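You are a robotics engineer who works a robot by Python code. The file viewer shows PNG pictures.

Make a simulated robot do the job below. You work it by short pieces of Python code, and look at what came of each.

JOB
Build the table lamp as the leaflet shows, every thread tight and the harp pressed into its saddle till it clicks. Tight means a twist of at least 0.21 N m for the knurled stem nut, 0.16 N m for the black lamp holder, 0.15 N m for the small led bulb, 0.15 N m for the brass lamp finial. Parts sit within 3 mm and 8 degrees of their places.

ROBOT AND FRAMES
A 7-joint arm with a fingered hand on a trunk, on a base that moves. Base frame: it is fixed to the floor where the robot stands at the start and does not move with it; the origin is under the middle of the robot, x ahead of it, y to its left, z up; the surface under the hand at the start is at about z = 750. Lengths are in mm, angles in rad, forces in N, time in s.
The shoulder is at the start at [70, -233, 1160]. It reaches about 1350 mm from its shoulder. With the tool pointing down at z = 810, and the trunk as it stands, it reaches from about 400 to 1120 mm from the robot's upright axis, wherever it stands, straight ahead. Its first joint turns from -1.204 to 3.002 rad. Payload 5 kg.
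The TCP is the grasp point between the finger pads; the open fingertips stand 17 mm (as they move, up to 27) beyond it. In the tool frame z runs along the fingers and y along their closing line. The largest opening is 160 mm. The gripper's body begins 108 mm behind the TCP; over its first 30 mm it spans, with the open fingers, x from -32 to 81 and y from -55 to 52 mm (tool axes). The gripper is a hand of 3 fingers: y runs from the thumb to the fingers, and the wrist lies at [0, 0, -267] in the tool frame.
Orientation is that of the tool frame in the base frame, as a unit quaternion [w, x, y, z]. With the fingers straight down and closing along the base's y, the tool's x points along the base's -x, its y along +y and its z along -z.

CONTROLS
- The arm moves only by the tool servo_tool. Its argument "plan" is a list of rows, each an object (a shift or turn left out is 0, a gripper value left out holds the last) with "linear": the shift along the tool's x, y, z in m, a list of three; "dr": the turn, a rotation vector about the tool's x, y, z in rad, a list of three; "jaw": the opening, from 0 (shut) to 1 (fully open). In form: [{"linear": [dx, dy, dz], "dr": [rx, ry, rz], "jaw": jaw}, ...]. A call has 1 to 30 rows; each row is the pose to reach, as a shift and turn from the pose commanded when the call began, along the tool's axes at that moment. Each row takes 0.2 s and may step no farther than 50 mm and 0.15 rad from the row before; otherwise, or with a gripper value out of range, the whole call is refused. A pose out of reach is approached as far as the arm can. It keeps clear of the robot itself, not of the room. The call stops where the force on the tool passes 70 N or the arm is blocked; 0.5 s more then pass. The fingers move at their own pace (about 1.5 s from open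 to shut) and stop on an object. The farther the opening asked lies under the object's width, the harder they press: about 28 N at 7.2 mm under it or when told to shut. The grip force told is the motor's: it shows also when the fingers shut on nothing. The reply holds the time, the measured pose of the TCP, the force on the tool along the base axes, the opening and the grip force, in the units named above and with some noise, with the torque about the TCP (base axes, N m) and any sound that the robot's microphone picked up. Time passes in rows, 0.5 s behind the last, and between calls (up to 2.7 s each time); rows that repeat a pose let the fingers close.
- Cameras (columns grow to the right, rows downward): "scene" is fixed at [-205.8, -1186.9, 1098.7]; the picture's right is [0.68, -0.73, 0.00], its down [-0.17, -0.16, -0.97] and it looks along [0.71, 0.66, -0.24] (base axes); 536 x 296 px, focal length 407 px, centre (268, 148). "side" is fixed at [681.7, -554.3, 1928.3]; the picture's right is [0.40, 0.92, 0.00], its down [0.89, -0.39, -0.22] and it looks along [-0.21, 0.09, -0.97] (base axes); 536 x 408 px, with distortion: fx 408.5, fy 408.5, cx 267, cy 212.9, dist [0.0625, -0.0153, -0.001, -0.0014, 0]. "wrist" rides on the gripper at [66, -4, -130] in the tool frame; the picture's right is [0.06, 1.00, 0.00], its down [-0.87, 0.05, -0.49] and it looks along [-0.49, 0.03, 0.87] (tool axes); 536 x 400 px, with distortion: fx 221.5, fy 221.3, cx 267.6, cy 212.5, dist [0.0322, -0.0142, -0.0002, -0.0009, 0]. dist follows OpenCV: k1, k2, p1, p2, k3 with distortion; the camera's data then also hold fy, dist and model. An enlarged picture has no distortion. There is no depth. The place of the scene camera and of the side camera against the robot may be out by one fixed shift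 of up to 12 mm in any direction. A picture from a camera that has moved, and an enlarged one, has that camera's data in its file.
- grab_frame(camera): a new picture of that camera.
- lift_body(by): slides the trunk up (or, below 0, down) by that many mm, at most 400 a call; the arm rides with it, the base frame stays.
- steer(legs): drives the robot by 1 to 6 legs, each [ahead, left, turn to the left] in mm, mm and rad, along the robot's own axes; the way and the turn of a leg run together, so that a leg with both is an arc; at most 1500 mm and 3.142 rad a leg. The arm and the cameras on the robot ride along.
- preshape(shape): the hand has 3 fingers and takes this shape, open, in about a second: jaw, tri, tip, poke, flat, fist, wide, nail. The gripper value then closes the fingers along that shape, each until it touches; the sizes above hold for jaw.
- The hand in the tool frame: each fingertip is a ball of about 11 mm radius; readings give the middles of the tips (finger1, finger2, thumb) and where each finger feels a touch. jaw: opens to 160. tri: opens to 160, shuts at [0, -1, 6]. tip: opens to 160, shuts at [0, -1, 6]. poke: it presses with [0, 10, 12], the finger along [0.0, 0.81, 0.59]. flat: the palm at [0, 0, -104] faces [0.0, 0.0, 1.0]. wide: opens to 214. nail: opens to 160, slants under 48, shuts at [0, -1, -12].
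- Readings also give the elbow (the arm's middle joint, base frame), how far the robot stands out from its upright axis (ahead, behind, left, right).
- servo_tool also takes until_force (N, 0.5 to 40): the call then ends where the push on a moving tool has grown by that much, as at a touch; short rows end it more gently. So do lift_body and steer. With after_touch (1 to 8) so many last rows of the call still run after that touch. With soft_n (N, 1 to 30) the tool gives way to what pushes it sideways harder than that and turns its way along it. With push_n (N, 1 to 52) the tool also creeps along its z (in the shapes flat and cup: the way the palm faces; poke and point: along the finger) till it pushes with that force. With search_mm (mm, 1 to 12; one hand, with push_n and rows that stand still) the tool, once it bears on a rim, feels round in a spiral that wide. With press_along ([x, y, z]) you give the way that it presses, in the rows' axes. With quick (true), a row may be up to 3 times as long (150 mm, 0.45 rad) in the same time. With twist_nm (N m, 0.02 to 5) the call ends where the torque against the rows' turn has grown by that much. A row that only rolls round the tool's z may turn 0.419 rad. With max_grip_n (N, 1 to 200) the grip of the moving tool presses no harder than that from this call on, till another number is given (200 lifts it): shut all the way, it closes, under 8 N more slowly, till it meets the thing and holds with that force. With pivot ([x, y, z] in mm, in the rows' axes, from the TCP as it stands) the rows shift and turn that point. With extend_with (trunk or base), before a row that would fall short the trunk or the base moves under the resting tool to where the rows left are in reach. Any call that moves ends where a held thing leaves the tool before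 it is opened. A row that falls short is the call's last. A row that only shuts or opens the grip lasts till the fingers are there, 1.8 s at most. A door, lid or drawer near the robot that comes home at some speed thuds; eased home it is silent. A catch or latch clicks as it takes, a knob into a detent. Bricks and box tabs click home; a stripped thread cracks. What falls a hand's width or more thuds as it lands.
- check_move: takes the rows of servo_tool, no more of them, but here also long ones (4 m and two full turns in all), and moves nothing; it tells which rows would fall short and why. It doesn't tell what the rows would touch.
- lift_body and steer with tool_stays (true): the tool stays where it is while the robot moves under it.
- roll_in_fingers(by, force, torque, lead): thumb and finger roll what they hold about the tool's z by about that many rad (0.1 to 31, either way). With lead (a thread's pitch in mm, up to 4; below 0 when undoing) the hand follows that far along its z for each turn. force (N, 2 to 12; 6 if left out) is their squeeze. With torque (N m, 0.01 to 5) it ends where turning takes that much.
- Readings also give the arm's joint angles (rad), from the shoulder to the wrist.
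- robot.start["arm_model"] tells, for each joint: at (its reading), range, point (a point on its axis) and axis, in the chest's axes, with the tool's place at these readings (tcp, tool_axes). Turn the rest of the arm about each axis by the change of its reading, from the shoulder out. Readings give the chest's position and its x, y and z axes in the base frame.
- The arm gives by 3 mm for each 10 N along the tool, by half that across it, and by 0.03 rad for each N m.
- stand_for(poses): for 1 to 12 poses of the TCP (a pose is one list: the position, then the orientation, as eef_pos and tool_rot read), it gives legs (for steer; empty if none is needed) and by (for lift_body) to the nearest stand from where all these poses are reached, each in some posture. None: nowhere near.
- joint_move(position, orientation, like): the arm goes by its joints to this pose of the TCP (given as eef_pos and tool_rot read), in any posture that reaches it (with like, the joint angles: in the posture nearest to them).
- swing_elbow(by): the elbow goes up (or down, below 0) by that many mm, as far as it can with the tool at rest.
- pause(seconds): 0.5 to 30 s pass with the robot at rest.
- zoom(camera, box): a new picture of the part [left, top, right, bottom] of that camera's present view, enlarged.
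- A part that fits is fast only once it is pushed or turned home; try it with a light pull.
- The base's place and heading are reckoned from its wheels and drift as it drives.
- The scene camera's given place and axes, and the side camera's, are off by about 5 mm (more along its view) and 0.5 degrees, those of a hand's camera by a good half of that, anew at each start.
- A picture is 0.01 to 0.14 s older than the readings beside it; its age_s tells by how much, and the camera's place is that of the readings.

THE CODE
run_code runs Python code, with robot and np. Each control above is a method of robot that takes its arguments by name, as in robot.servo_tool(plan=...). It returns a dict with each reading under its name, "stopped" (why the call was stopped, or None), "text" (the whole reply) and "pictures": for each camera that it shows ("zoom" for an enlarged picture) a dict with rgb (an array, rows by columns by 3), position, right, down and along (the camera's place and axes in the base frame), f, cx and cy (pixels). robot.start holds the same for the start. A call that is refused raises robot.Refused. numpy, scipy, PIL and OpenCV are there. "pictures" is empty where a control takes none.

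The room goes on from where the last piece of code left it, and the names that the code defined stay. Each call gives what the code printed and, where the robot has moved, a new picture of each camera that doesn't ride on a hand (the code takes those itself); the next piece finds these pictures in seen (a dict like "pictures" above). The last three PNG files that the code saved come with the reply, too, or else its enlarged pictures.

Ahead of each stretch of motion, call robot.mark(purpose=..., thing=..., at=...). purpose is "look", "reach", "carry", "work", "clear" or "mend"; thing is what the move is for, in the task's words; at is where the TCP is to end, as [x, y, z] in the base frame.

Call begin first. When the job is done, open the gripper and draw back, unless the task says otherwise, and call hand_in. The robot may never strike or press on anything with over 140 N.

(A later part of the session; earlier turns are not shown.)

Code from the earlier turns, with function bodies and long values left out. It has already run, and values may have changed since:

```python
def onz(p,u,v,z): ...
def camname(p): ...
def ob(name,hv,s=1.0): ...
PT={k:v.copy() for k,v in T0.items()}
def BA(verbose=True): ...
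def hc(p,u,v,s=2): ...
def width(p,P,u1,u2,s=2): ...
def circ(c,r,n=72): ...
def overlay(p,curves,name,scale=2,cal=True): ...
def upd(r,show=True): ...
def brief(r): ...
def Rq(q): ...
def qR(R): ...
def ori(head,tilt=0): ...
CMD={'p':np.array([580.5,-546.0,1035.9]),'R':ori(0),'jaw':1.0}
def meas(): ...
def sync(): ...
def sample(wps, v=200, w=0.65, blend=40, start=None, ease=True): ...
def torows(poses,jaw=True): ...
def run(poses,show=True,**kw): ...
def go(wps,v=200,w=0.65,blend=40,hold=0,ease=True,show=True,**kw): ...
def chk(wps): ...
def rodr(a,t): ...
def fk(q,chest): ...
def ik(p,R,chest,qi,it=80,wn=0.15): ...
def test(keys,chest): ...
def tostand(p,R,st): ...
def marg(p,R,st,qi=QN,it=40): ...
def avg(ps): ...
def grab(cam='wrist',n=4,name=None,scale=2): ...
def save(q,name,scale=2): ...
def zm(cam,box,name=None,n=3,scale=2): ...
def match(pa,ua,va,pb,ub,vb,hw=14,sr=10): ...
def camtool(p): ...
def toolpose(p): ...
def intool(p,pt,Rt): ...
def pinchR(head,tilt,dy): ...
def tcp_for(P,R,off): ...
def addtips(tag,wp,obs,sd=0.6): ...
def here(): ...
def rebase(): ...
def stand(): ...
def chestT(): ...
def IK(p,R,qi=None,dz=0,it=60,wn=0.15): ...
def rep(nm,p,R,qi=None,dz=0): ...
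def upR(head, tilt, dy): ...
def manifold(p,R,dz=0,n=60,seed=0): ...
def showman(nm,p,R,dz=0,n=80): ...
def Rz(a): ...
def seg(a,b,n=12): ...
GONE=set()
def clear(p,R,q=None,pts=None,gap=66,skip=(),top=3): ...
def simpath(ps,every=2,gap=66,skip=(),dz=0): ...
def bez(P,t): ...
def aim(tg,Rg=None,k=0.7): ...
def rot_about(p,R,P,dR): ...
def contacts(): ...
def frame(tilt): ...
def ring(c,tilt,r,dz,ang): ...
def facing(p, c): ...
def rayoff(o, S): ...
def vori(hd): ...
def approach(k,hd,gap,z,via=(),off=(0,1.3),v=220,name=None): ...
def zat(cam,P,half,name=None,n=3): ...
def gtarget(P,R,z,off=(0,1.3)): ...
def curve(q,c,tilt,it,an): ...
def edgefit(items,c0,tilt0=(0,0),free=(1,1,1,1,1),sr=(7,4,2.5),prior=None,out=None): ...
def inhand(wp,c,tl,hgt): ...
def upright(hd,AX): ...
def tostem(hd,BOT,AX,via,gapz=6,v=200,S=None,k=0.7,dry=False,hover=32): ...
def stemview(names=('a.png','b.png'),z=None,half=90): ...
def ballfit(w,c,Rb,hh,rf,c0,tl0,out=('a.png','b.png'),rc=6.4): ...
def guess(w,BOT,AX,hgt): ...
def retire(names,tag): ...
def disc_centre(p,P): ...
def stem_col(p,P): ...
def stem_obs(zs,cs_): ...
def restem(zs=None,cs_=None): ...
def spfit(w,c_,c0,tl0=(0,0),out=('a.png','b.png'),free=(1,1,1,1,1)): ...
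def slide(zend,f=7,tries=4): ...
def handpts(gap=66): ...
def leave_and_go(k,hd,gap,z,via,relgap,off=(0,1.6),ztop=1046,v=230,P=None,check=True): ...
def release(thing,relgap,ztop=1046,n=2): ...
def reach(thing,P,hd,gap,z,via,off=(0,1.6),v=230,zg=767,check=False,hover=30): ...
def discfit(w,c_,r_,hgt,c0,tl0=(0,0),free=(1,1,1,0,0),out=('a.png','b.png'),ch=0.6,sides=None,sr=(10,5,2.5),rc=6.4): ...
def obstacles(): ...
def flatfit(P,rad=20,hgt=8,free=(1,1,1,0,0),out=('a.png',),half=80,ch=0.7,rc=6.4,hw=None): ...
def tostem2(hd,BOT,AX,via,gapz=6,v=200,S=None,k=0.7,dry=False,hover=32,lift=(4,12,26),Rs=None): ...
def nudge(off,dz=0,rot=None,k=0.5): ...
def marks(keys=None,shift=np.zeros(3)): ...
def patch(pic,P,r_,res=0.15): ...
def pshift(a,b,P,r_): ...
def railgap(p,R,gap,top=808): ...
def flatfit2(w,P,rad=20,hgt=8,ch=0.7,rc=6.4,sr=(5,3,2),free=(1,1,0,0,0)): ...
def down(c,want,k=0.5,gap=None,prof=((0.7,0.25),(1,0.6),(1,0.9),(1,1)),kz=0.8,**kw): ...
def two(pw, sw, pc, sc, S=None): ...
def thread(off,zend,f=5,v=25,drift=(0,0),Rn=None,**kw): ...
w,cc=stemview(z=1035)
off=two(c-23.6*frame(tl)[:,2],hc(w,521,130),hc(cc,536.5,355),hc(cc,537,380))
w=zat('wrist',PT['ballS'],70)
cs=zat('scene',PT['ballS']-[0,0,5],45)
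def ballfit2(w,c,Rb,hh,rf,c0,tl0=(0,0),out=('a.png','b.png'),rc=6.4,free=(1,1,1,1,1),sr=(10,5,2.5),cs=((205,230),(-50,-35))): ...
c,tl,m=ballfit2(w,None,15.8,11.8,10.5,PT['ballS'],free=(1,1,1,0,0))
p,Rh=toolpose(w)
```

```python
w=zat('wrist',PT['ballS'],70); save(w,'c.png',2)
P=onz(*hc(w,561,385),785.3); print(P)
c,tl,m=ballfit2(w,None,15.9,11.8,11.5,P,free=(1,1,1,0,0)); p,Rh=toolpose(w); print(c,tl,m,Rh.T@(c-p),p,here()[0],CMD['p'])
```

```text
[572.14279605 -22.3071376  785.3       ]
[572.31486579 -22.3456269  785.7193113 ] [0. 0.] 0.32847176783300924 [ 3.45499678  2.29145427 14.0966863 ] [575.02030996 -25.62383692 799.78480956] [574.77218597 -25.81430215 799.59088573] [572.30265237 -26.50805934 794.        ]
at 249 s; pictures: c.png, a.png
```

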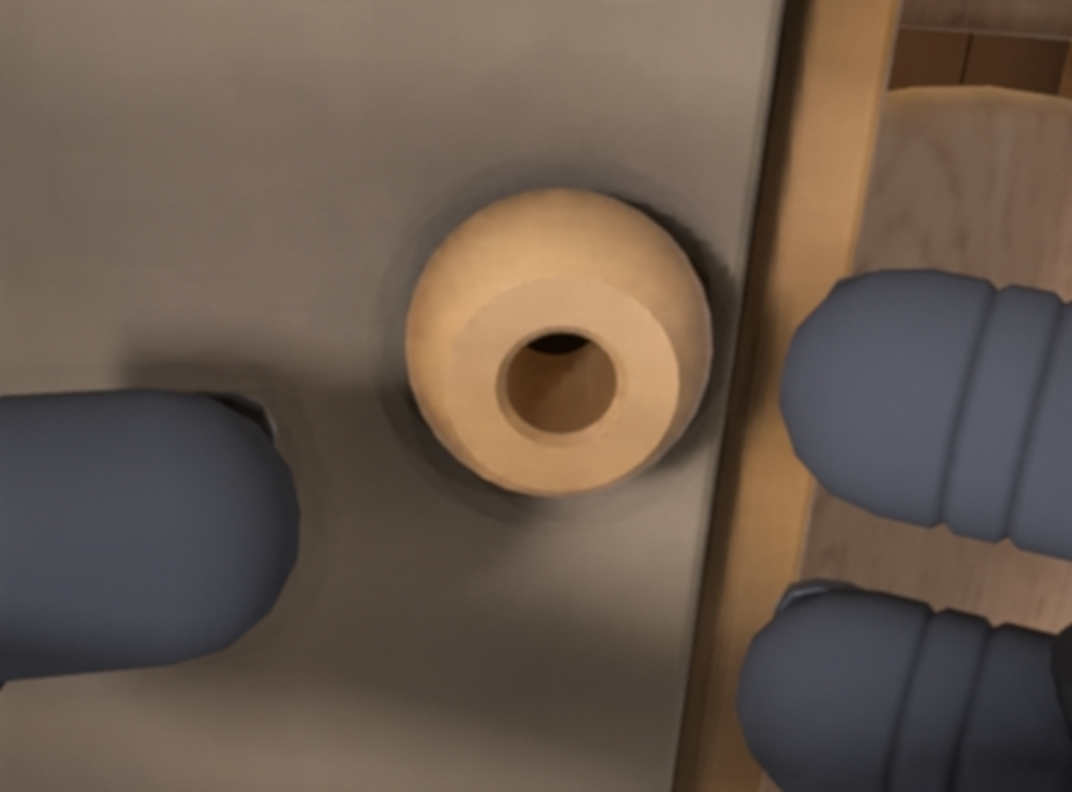

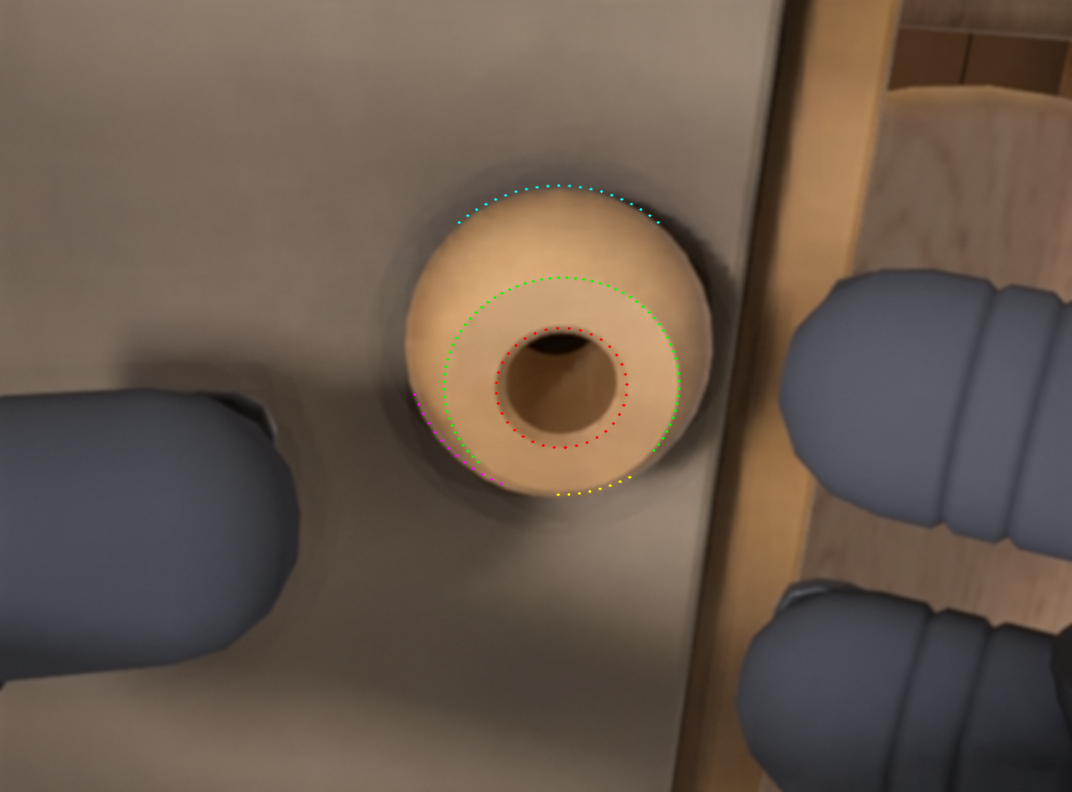

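```python
r=down(c,(0,1.8,-21.0),k=0.4,kz=0.3,prof=((0.7,0.3),(1,0.7),(1,0.92),(1,1)))
w=zat('wrist',c,70); P=c.copy()
c,tl,m=ballfit2(w,None,15.9,11.8,11.5,P,free=(1,1,0,0,0)); p,Rh=toolpose(w); print(c,tl,m,Rh.T@(c-p),here()[0],CMD['p']); cs=zat('scene',PT['ballS']-[0,0,5],45,'b.png')
```

```text
e [2.5 0.7 5.6] d [ -1.4   2.4 -31. ] des [571.9 -23.8 764.7]
clock: 250.7 | eef_pos: [570.3, -23.3, 765.5] | tool_rot: [0.002, 0.128, 0.992, 0.008] | force: [-0.1, -0.5, -0.4] | wrist_torque: [0.01, 0.03, -0.01] | finger_gap: 38.7 | gripper_force: 0.2 | fingertips: [[15.2, 30.1, -10.8], [-15.3, 30.1, -12.3], [0.1, -30.6, -12.5]] | elbow: [453.2, -345.7, 1399.4] | joints allow a turn about the tool's z of: [1.222, -4.887]
[570.70088958 -23.76118659 785.7193113 ] [0. 0.] 0.6799965153201613 [  0.39881067   0.93114484 -20.30138638] [570.6965435  -24.02296676 765.44476723] [570.94535653 -24.09214023 763.01976415]
at 251 s; pictures: scene, side, a.png, b.png
```

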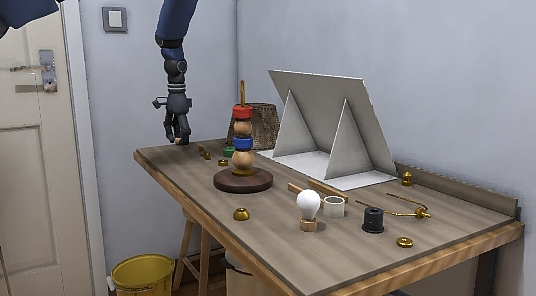

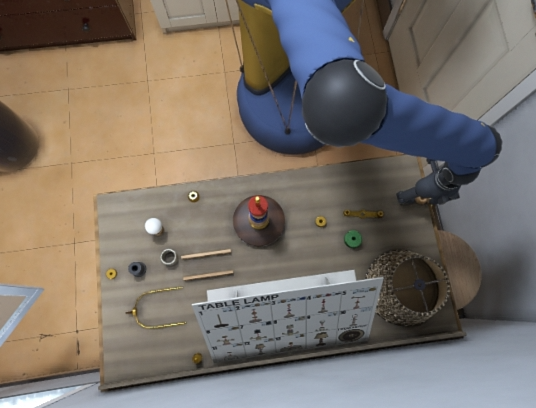

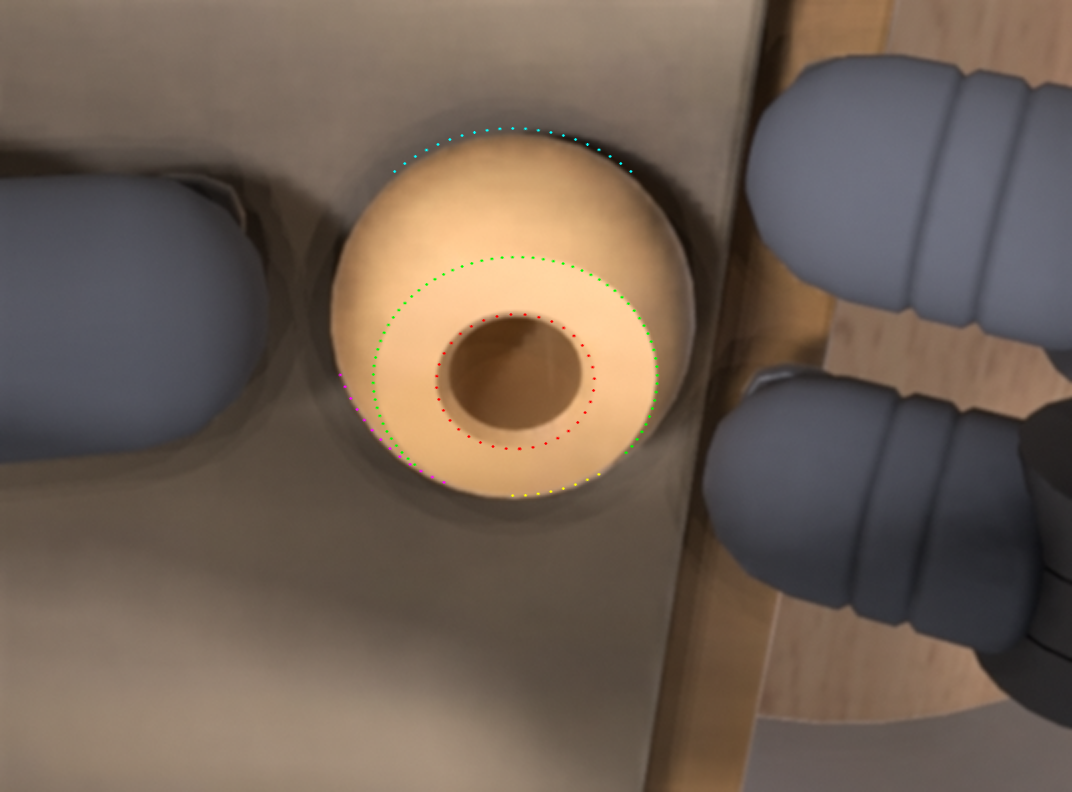

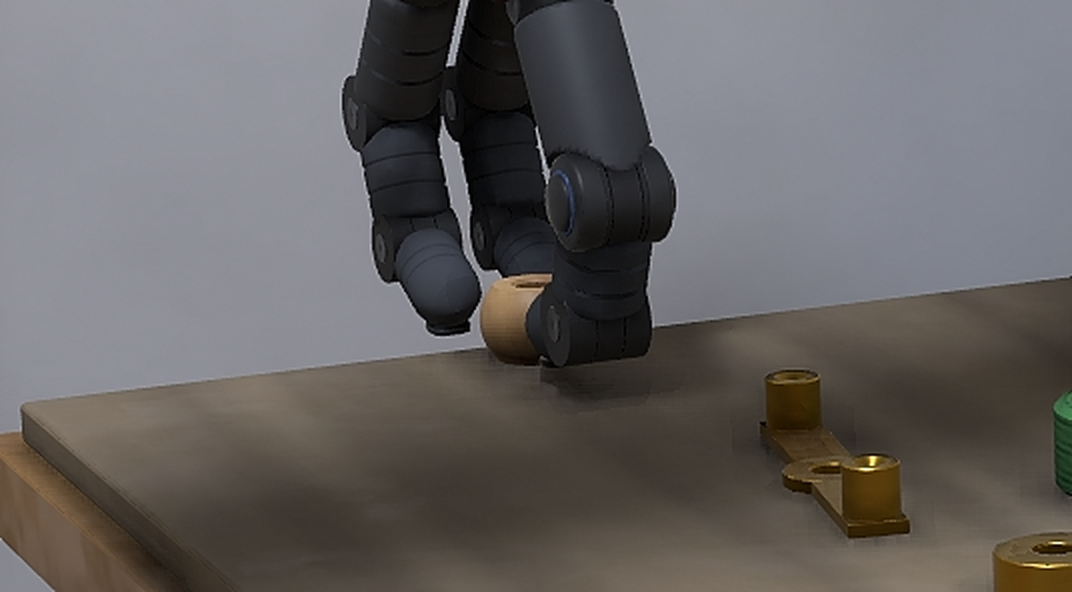

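```python
p0=CMD['p']+[0,0,0.2]
r=run([(p0,CMD['R'],0.0)]*3,max_grip_n=9)
w=zat('wrist',c,70); P=c.copy()
c,tl,m=ballfit2(w,None,15.8,11.8,11.3,P,free=(1,1,0,1,1),sr=(14,7,3)); print(c,tl,m,inhand(w,c,tl,23.6)); cs=zat('scene',PT['ballS']-[0,0,5],45,'b.png')
```

```text
clock: 252.2 | eef_pos: [569.9, -22.7, 765.8] | tool_rot: [0.002, 0.128, 0.992, 0.008] | force: [0.3, -0.4, 0.1] | mean force: [0.18, 0.47, 0.11] | wrist_torque: [-0.03, 0.01, -0.01] | finger_gap: 20.4 | gripper_force: 6.2 | fingertips: [[15.9, 18.8, -11.8], [-14.2, 19.4, -12.4], [-0.1, -24.1, -13.1]] | touch: [[9.5, 13.0, -11.5], [-9.9, 12.9, -10.8], [-0.5, -14.1, -12.1]] | elbow: [456.0, -347.1, 1395.8] | joints allow a turn about the tool's z of: [1.222, -4.887]
[570.82182677 -23.27777833 785.7193113 ] [-0.02216948 -0.03888955] 0.551144620062331 (array([-0.26088169, -0.43417084,  2.9076201 ]), array([ 0.04057733,  0.02645634, -0.99882608]))
at 252 s; pictures: scene, side, a.png, b.png
```

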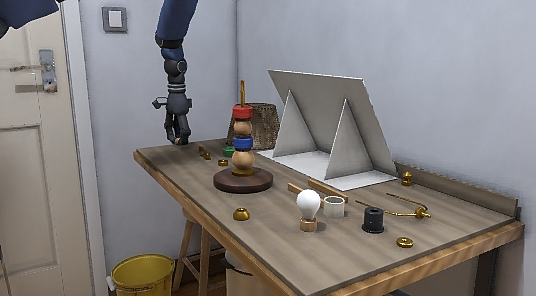

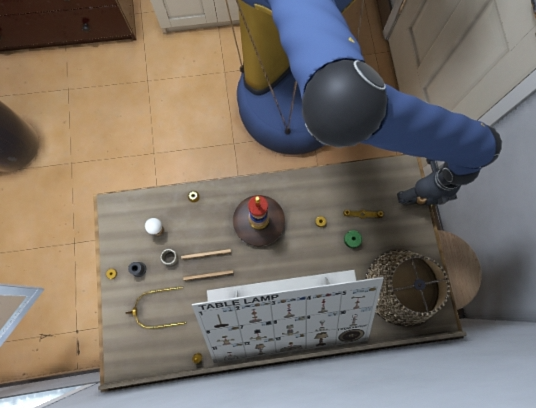

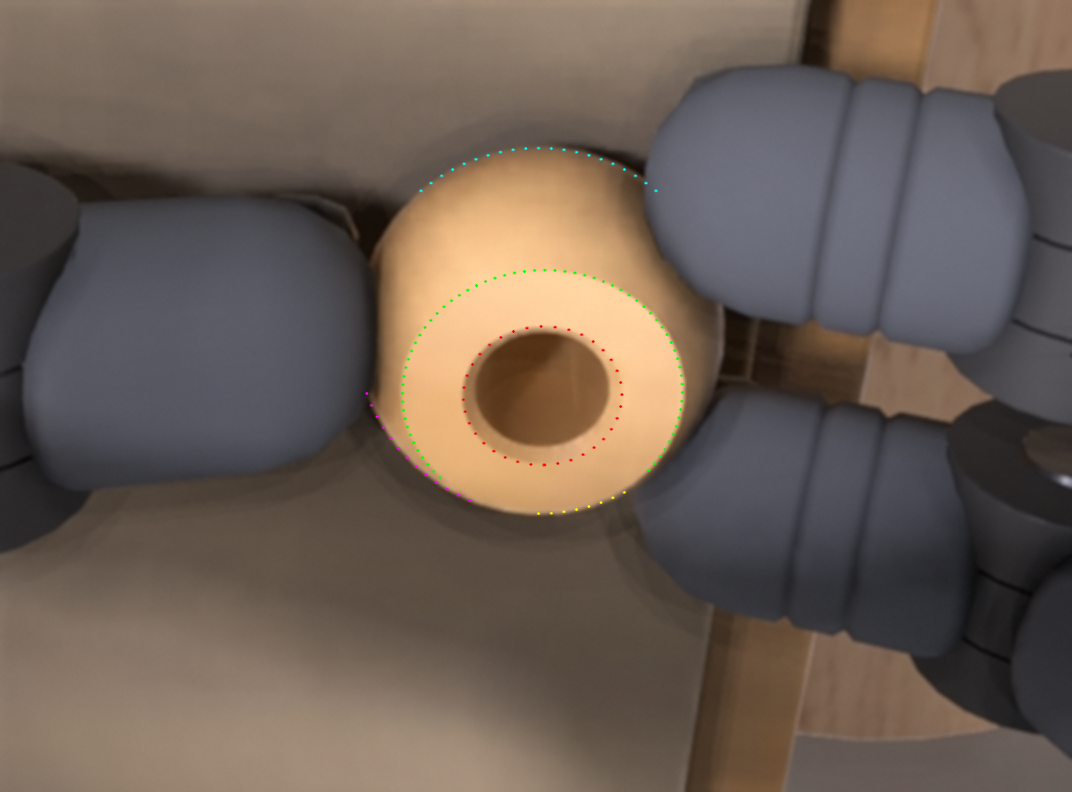

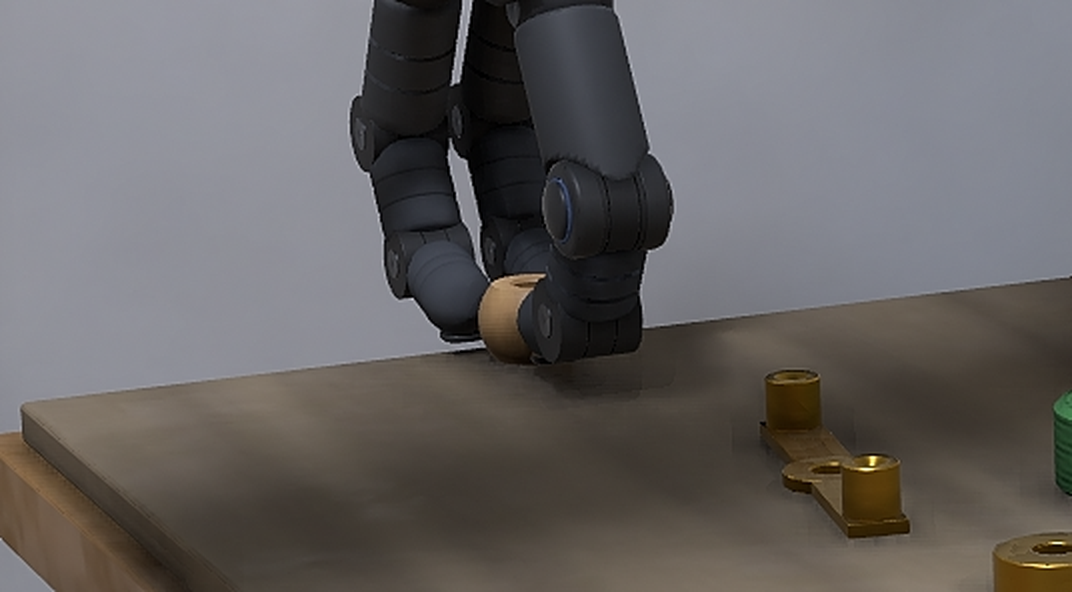

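```python
GONE.add('ballS')
p,Rh=toolpose(w); AX=Rh.T@np.array([0,0,1.]); BOT=Rh.T@(c-[0,0,23.6]-p); print(BOT,AX); p0=CMD['p'].copy()
ps,tg=tostem2(-20,BOT,AX,[p0+[-20,-50,90],[490,-230,990],[452,-400,1058]],lift=(3,9,20),k=0.2,gapz=5)
robot.mark(purpose='carry',thing='small ball',at=[446,-483,958])
r=run(ps)
w,cc=stemview(z=1030,half=70)
c,tl,m=ballfit2(w,cc,15.8,11.8,11.0,*guess(w,BOT,AX,23.6),cs=((160,225),(-50,-35))); print(c,tl,m,inhand(w,c,tl,23.6),c-23.6*frame(tl)[:,2]-PT['stem1'],here()[0]-CMD['p'])
```

```text
[ 0.75939184 -0.16156618  2.93261968] [-0.0026546   0.0149053  -0.99988539]
clock: 257.9 | eef_pos: [446.2, -484.5, 1027.7] | tool_rot: [0.003, 0.174, 0.985, 0.007] | force: [-0.1, 0.0, -0.7] | wrist_torque: [-0.01, 0.02, 0.0] | finger_gap: 19.1 | gripper_force: 9.3 | fingertips: [[15.9, 18.8, -11.8], [-14.2, 19.4, -12.4], [-0.1, -24.1, -13.1]] | touch: [[9.0, 10.4, -11.0], [-10.7, 14.5, -10.4], [0.1, -15.6, -11.7]] | elbow: [53.7, -661.2, 1496.6] | joints allow a turn about the tool's z of: [1.745, -4.189]
[ 447.17603952 -482.94402955 1048.10979123] [-0.01047961 -0.06077356] 0.7290688601916852 (array([-0.867851  ,  0.12882264,  3.72358474]), array([ 0.0578549 ,  0.00510877, -0.99831193])) [2.58487581 0.24299448 5.76991649] [0.33304049 0.13969085 1.74926739]
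at 258 s; pictures: scene, side, a.png, b.png
```

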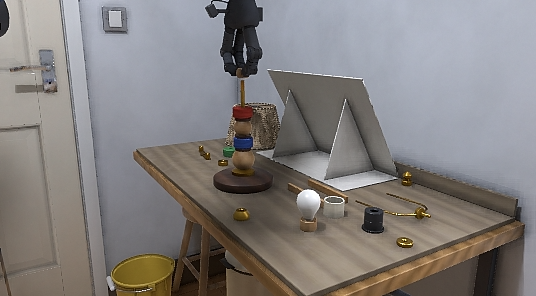

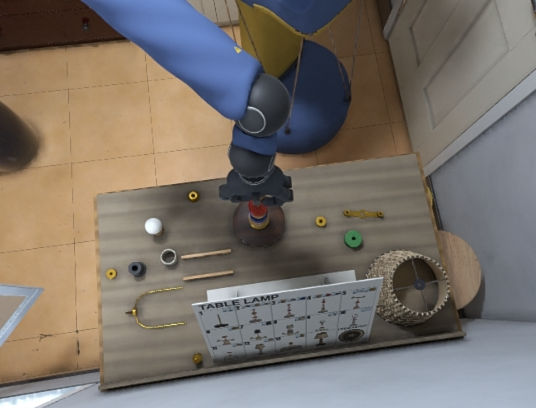

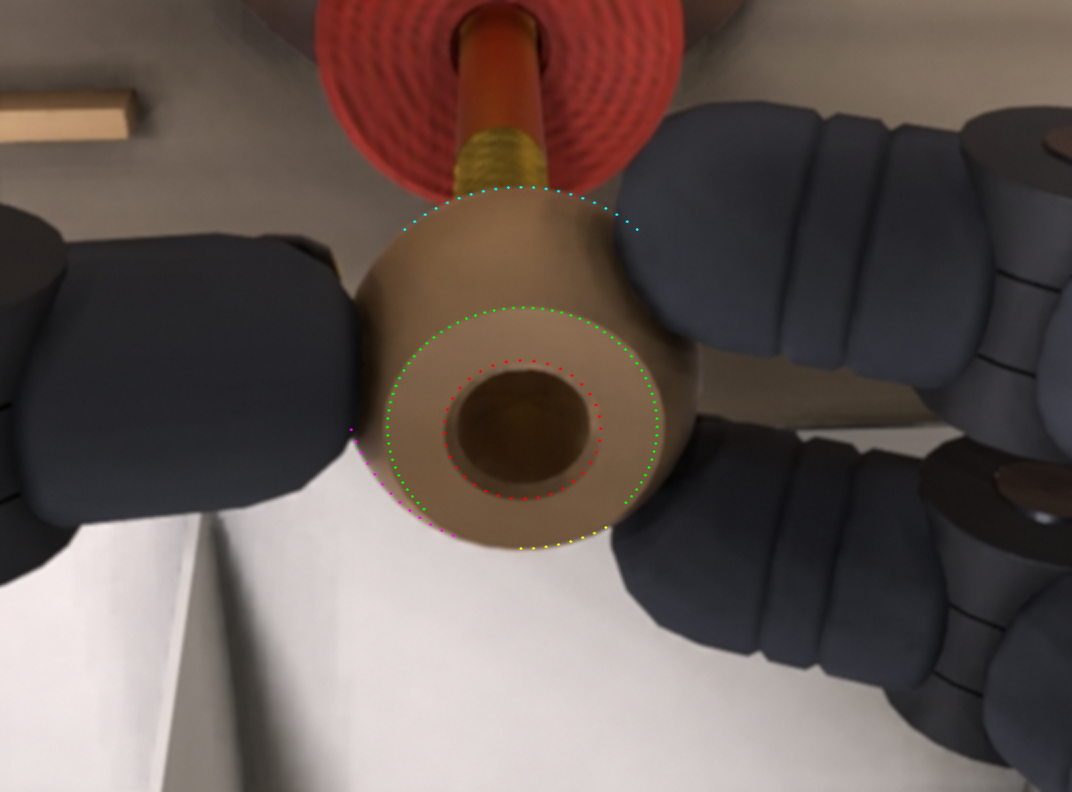

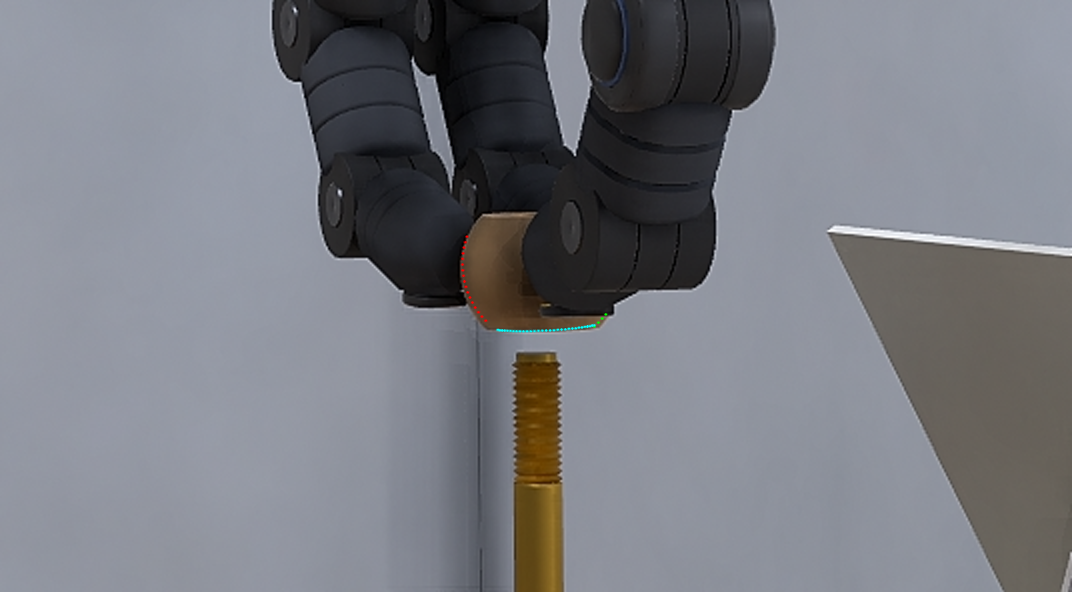

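```python
off=two(c-11.8*frame(tl)[:,2],hc(w,501,170),hc(cc,541.5,328),hc(cc,537,355))
r=thread(off*0.9,959,f=4)
```

```text
per camera [-1.4   0.94] off [2.08 0.87]
clock: 261.6 | eef_pos: [444.7, -485.7, 958.3] | tool_rot: [0.002, 0.174, 0.985, 0.007] | force: [-0.1, -0.4, 1.5] | wrist_torque: [-0.01, 0.02, 0.0] | finger_gap: 19.1 | gripper_force: 8.8 | fingertips: [[14.9, 17.1, -12.3], [-14.2, 19.4, -12.4], [-0.1, -24.1, -13.1]] | touch: [[8.5, 10.9, -10.2], [-10.5, 13.8, -11.5], [0.5, -14.7, -12.4]] | elbow: [74.5, -679.6, 1464.3] | joints allow a turn about the tool's z of: [1.745, -4.189]
[ 444.8019095  -484.48597051  958.74940048]
at 262 s; pictures: scene, side
```

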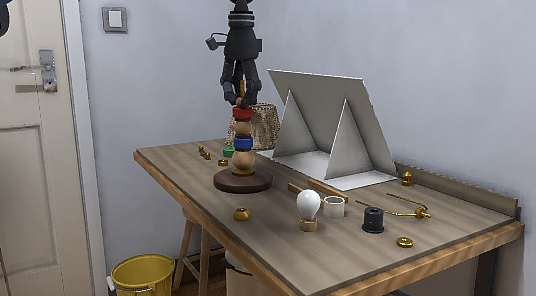

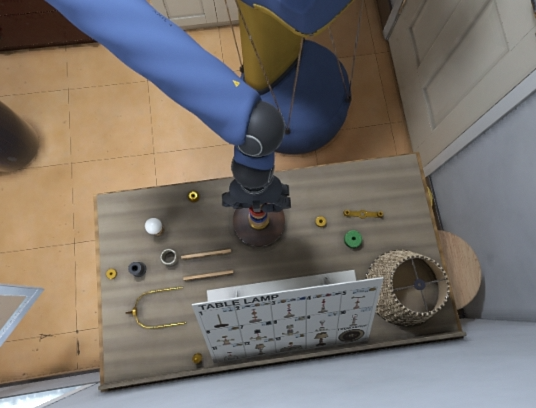

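```python
r=release('small ball',40)
q=zat('scene',PT['cap']-[0,0,8],45)
overlay(q,[circ([PT['cap'][0],PT['cap'][1],z],r_,60) for z,r_ in((762.3,16.5),(769.3,16.7),(777.9,11.5))],'a.png')
q=zat('scene',[446,-483,960],70,'b.png')
reach('brass cap',PT['cap'],-20,38,792,[([380,-560,1042],None,38)],check=True)
```

```text
clock: 264.3 | eef_pos: [443.8, -485.5, 1046.7] | tool_rot: [0.003, 0.174, 0.985, 0.007] | force: [0.7, -0.5, 0.7] | wrist_torque: [-0.01, -0.01, -0.01] | finger_gap: 39.7 | gripper_force: 0.0 | fingertips: [[14.6, 31.1, -12.0], [-14.6, 30.8, -10.2], [0.1, -31.7, -13.0]] | elbow: [42.9, -659.0, 1502.8] | joints allow a turn about the tool's z of: [1.745, -4.189]
0 [ 430. -502. 1046.] e0 m0.15 j5 [ 1.   2.3 -1.2  2.  -1.3  0.5  1.4] [  39. -700. 1442.] [(24, 'stem'), (197, 'leaflet'), (257, 'strut0.2')]
3 [ 364. -574.  998.] e0 m0.19 j2 [ 1.2  2.4 -1.5  2.1 -1.2  0.5  1.3] [ -45. -699. 1456.] [(47, 'stem'), (200, 'bulb'), (222, 'cap')]
6 [ 324. -611.  886.] e0 m0.22 j2 [ 1.3  2.3 -1.8  2.1 -1.   0.3  1.2] [ -60. -722. 1413.] [(97, 'stem'), (99, 'bulb'), (107, 'cap')]
9 [ 301. -633.  792.] e0 m0.27 j2 [ 1.3  2.3 -2.   2.1 -0.9  0.2  1.2] [ -46. -737. 1383.] [(17, 'cap'), (29, 'table'), (64, 'bulb')]
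10 [ 301. -633.  792.] e0 m0.27 j2 [ 1.3  2.3 -2.   2.1 -0.9  0.2  1.2] [ -45. -736. 1386.] [(17, 'cap'), (29, 'table'), (64, 'bulb')]
11 every row is in reach
at 264 s; pictures: scene, side, a.png, b.png
```

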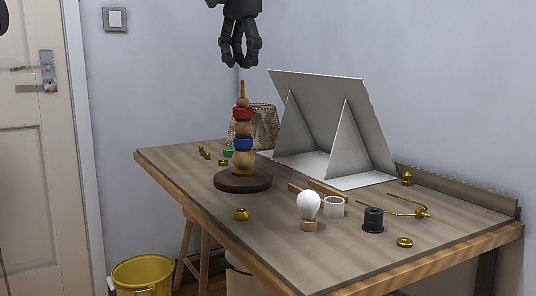

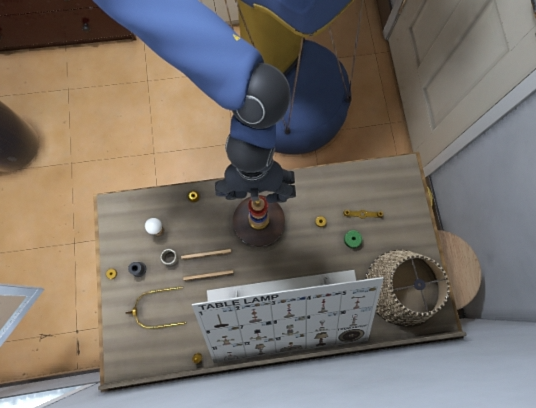

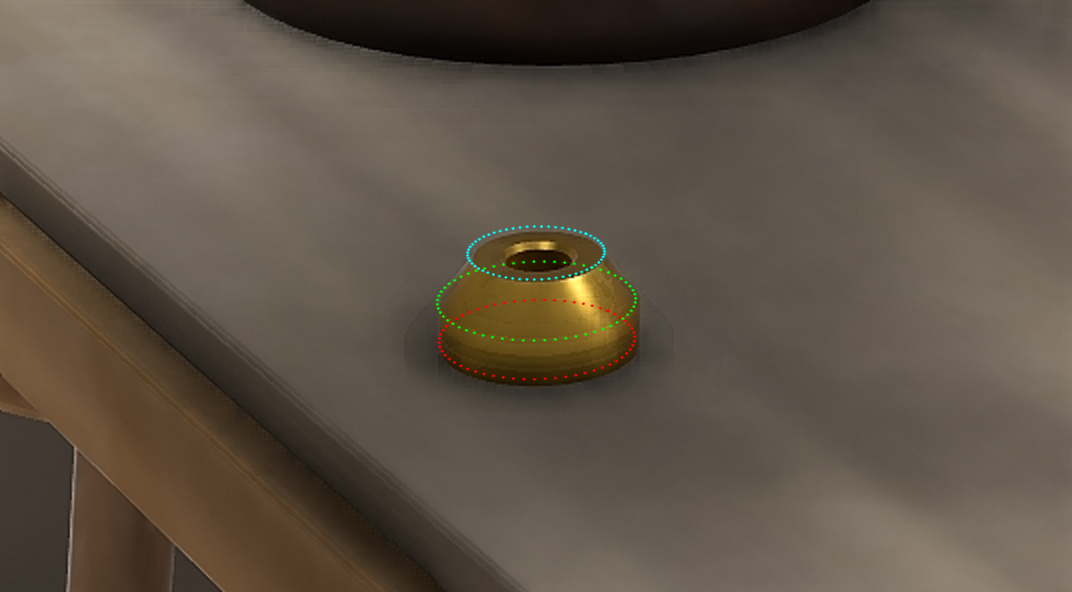

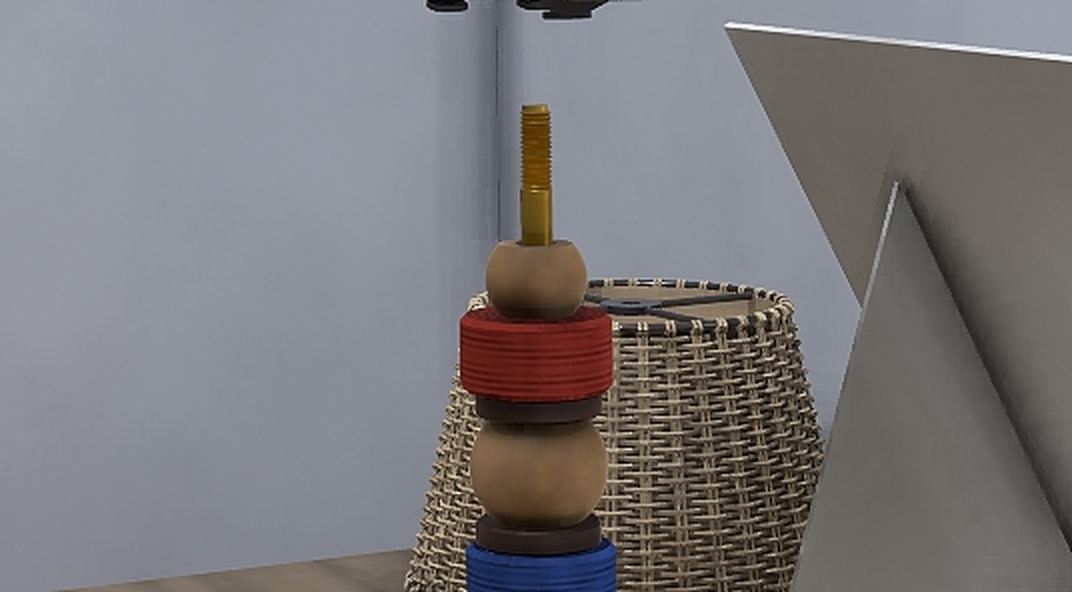

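```python
R=reach('brass cap',PT['cap'],-20,37,790,[([380,-560,1042],None,37)],zg=766)
w=zat('wrist',PT['cap'],70)
def capfit(w,cc,P,tl0=(0,0),free=(1,1,1,0,0),sr=(14,7,3)):
    it=[(w,6.6,0,(-180,180)),(w,11.3,0,(-180,180)),(w,16.7,-9.0,(-40,40))]
    if cc is not None: it+=[(cc,16.6,-15.5,(-70,70)),(cc,16.7,(-10,-14.5),-1,'C'),(cc,16.7,(-12,-14.5),1,'C')]
    c,tl,m=edgefit(it,P,tl0,free=free,sr=sr,out=('a.png','b.png'),prior=lambda z:np.r_[z[3:]/0.03,(z[2]-P[2])/0.5]); p,R=toolpose(w); print(c.round(1),tl.round(3),round(m,2),'in tool',(R.T@(c-p)).round(1)); return c,tl
c,tl=capfit(w,None,PT['cap']); print(restem())
```

```text
clock: 267.6 | eef_pos: [301.1, -633.9, 788.5] | tool_rot: [-0.001, 0.174, 0.985, 0.007] | force: [1.1, 0.4, 0.0] | wrist_torque: [-0.01, 0.02, -0.03] | finger_gap: 37.4 | gripper_force: 0.0 | fingertips: [[15.0, 28.7, -12.1], [-15.7, 28.4, -11.5], [0.2, -30.2, -13.2]] | elbow: [-31.6, -724.7, 1412.5] | joints allow a turn about the tool's z of: [2.094, -3.84]
off [ 0.5 -1.2 -1.3]
[ 304.7 -633.3  774.3] [0. 0.] 0.11 in tool [-2.1  1.3 14.6]
stem moved: side [-0.44  1.05  0.  ] n 292 scene lateral -11.55 vs -1.04
[ 442.33198789 -479.73649159 1018.78473885]
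at 268 s; pictures: scene, side, a.png
```

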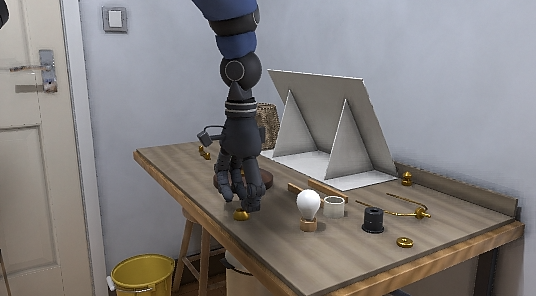

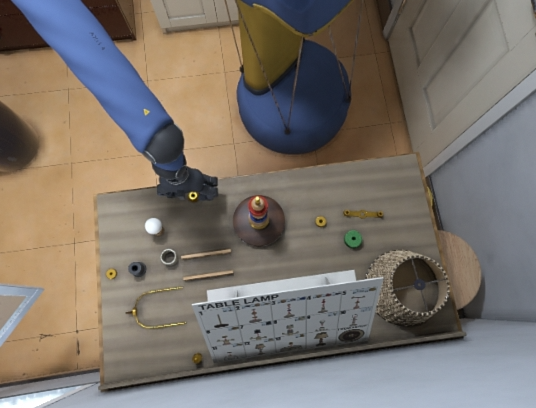

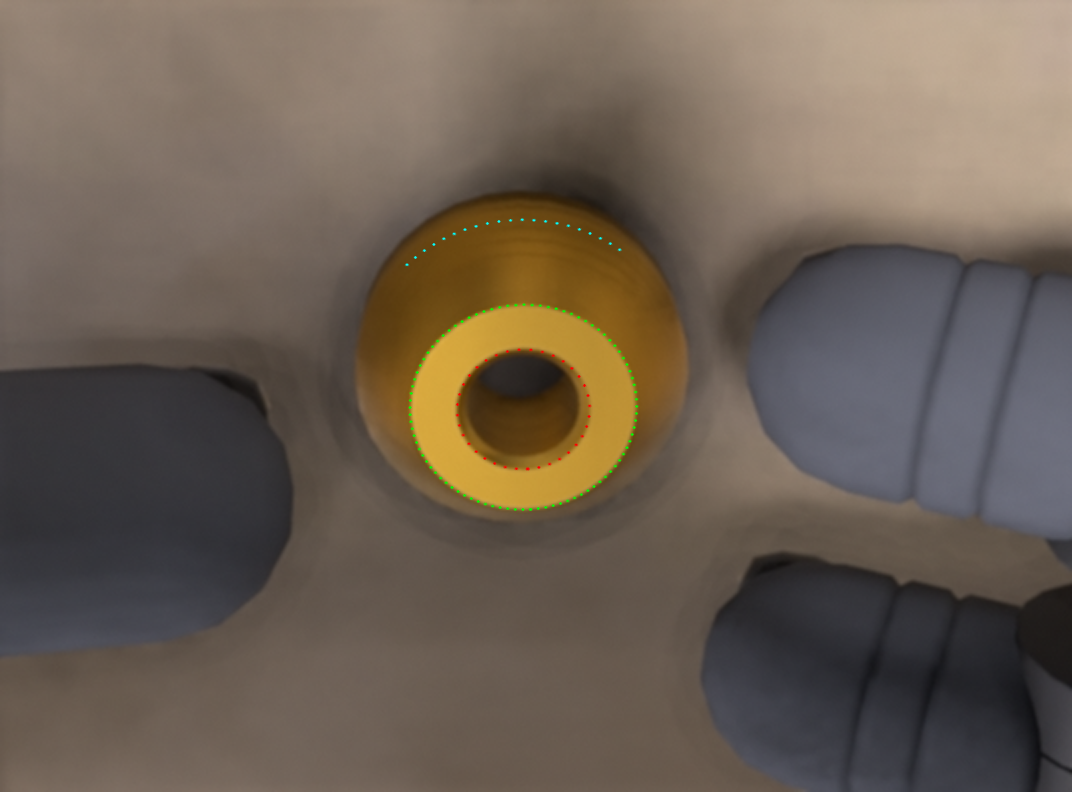

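```python
PT['stem1']=np.array([446.1,-483.35,1018.78]); PT['stem0']=np.array([446.2,-483.45,789.9])
def capfit(w,cc,P,tl0=(0,0),free=(1,1,1,0,0),sr=(14,7,3)):
    it=[(w,6.42,0,(-180,180)),(w,11.0,0,(-180,180)),(w,16.6,-15.4,(-40,40))]
    if cc is not None: it+=[(cc,16.6,-15.5,(-70,70)),(cc,16.7,(-10,-14.5),-1,'C'),(cc,16.7,(-12,-14.5),1,'C')]
    c,tl,m=edgefit(it,P,tl0,free=free,sr=sr,out=('a.png','b.png'),prior=lambda z:np.r_[z[3:]/0.03,(z[2]-P[2])/0.5]); p,R=toolpose(w); print(c.round(1),tl.round(3),round(m,2),'in tool',(R.T@(c-p)).round(1)); return c,tl
c,tl=capfit(w,None,np.array([303,-633,777.8]))
r=down(np.r_[c[:2],777.7],(0,1.0,-11.3),k=0.4,kz=0.3,prof=((0.7,0.3),(1,0.7),(1,0.92),(1,1)))
w=zat('wrist',c,70); c,tl=capfit(w,None,c); print(here()[0],CMD['p']); q=zat('scene',PT['cap']-[0,0,2],45,'b.png')
```

```text
[ 302.8 -632.8  778.2] [0. 0.] 0.07 in tool [-0.2  1.1 10.7]
e [ 0.5 -1.2 -1.3] d [  1.   -0.4 -23.2] des [ 302.5 -633.6  766.4]
clock: 268.6 | eef_pos: [300.4, -632.0, 766.2] | tool_rot: [-0.001, 0.174, 0.985, 0.007] | force: [-0.3, 0.2, 0.7] | wrist_torque: [-0.01, 0.0, 0.02] | finger_gap: 37.4 | gripper_force: 0.0 | fingertips: [[15.0, 28.7, -12.1], [-15.7, 28.4, -11.5], [0.2, -30.2, -13.2]] | elbow: [-19.3, -728.2, 1399.8] | joints allow a turn about the tool's z of: [2.094, -3.84]
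[ 302.7 -633.1  779. ] [0. 0.] 0.22 in tool [ -0.1  -1.1 -11.6]
[ 301.93386867 -631.90142246  766.96060681] [ 302.28852293 -633.10260395  766.77939325]
at 269 s; pictures: scene, side, a.png, b.png
```

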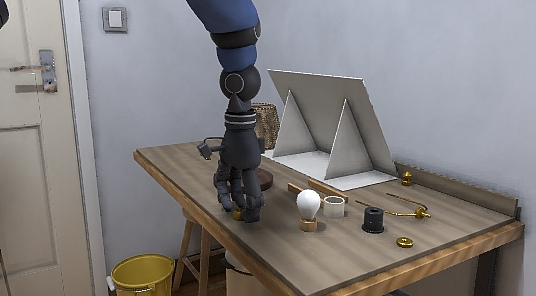

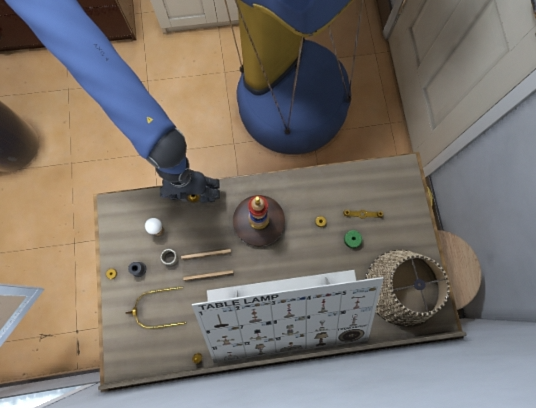

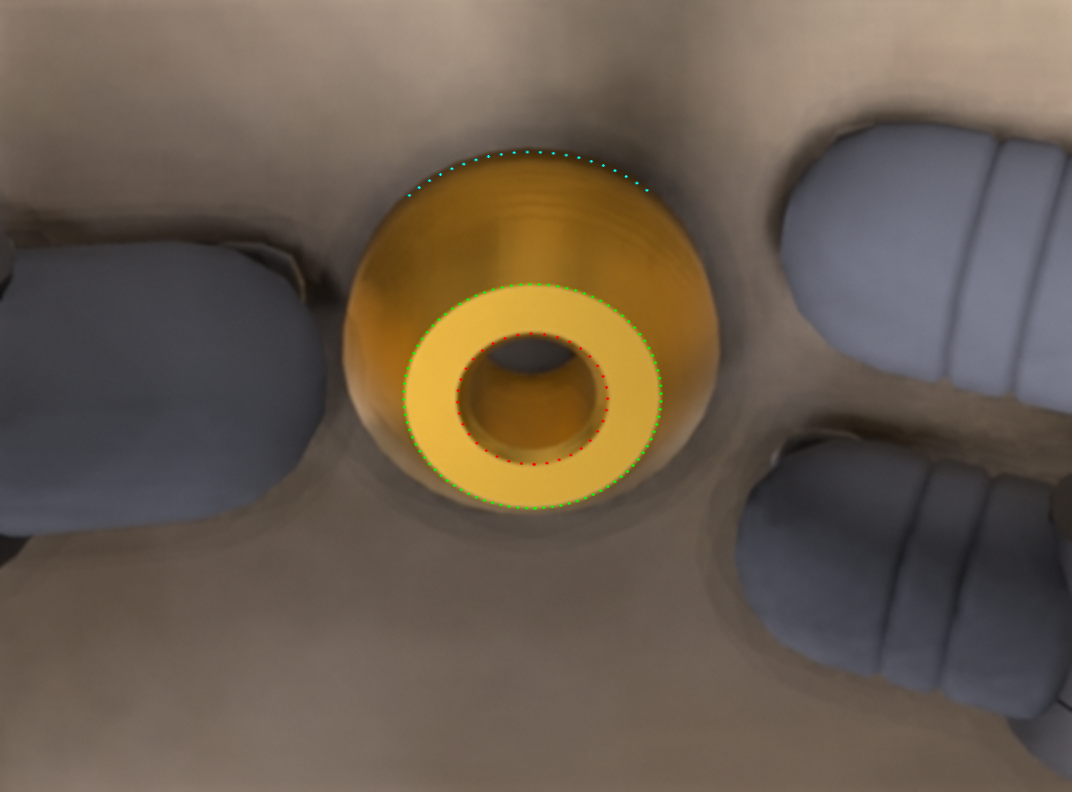

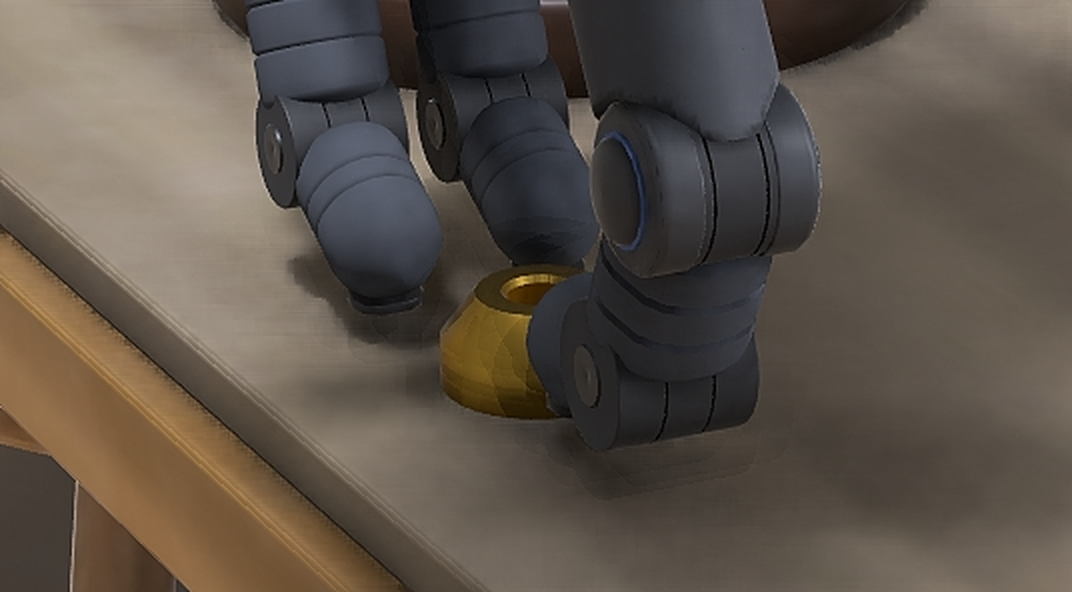

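```python
p0=CMD['p']+[0,-0.3,-0.6]
r=run([(p0,CMD['R'],0.0)]*4,max_grip_n=12); contacts()
w=zat('wrist',c,70); c,tl=capfit(w,None,c,free=(1,1,1,1,1)); q=zat('scene',PT['cap']-[0,0,2],45,'b.png')
```

```text
clock: 270.5 | eef_pos: [300.1, -631.2, 765.7] | tool_rot: [-0.001, 0.174, 0.985, 0.007] | force: [1.0, 0.2, 0.3] | mean force: [0.07, -0.03, 0.71] | wrist_torque: [-0.01, -0.02, 0.01] | finger_gap: 20.1 | gripper_force: 9.8 | fingertips: [[15.0, 18.5, -12.8], [-15.3, 22.1, -11.3], [-0.1, -24.2, -13.4]] | touch: [[9.9, 11.5, -2.5], [-9.0, 15.6, -1.4], [-3.7, -17.8, -0.6]] | elbow: [-21.0, -728.5, 1398.8] | joints allow a turn about the tool's z of: [2.094, -3.84]
[ 300.7 -631.4  766.2] [array([ 293. , -609.1,  779.4]), array([ 322.7, -616.1,  777.7]), array([ 292.6, -654.4,  779.3])]
[array([  2.4,  -8.2, -10.4]), array([-8.1, -3.8, -9.9]), array([  5.6,   5. , -12.7])]
[ 302.1 -633.3  778.8] [0.007 0.016] 0.23 in tool [ -1.3  -1.1 -12.3]
at 271 s; pictures: scene, side, a.png, b.png
```

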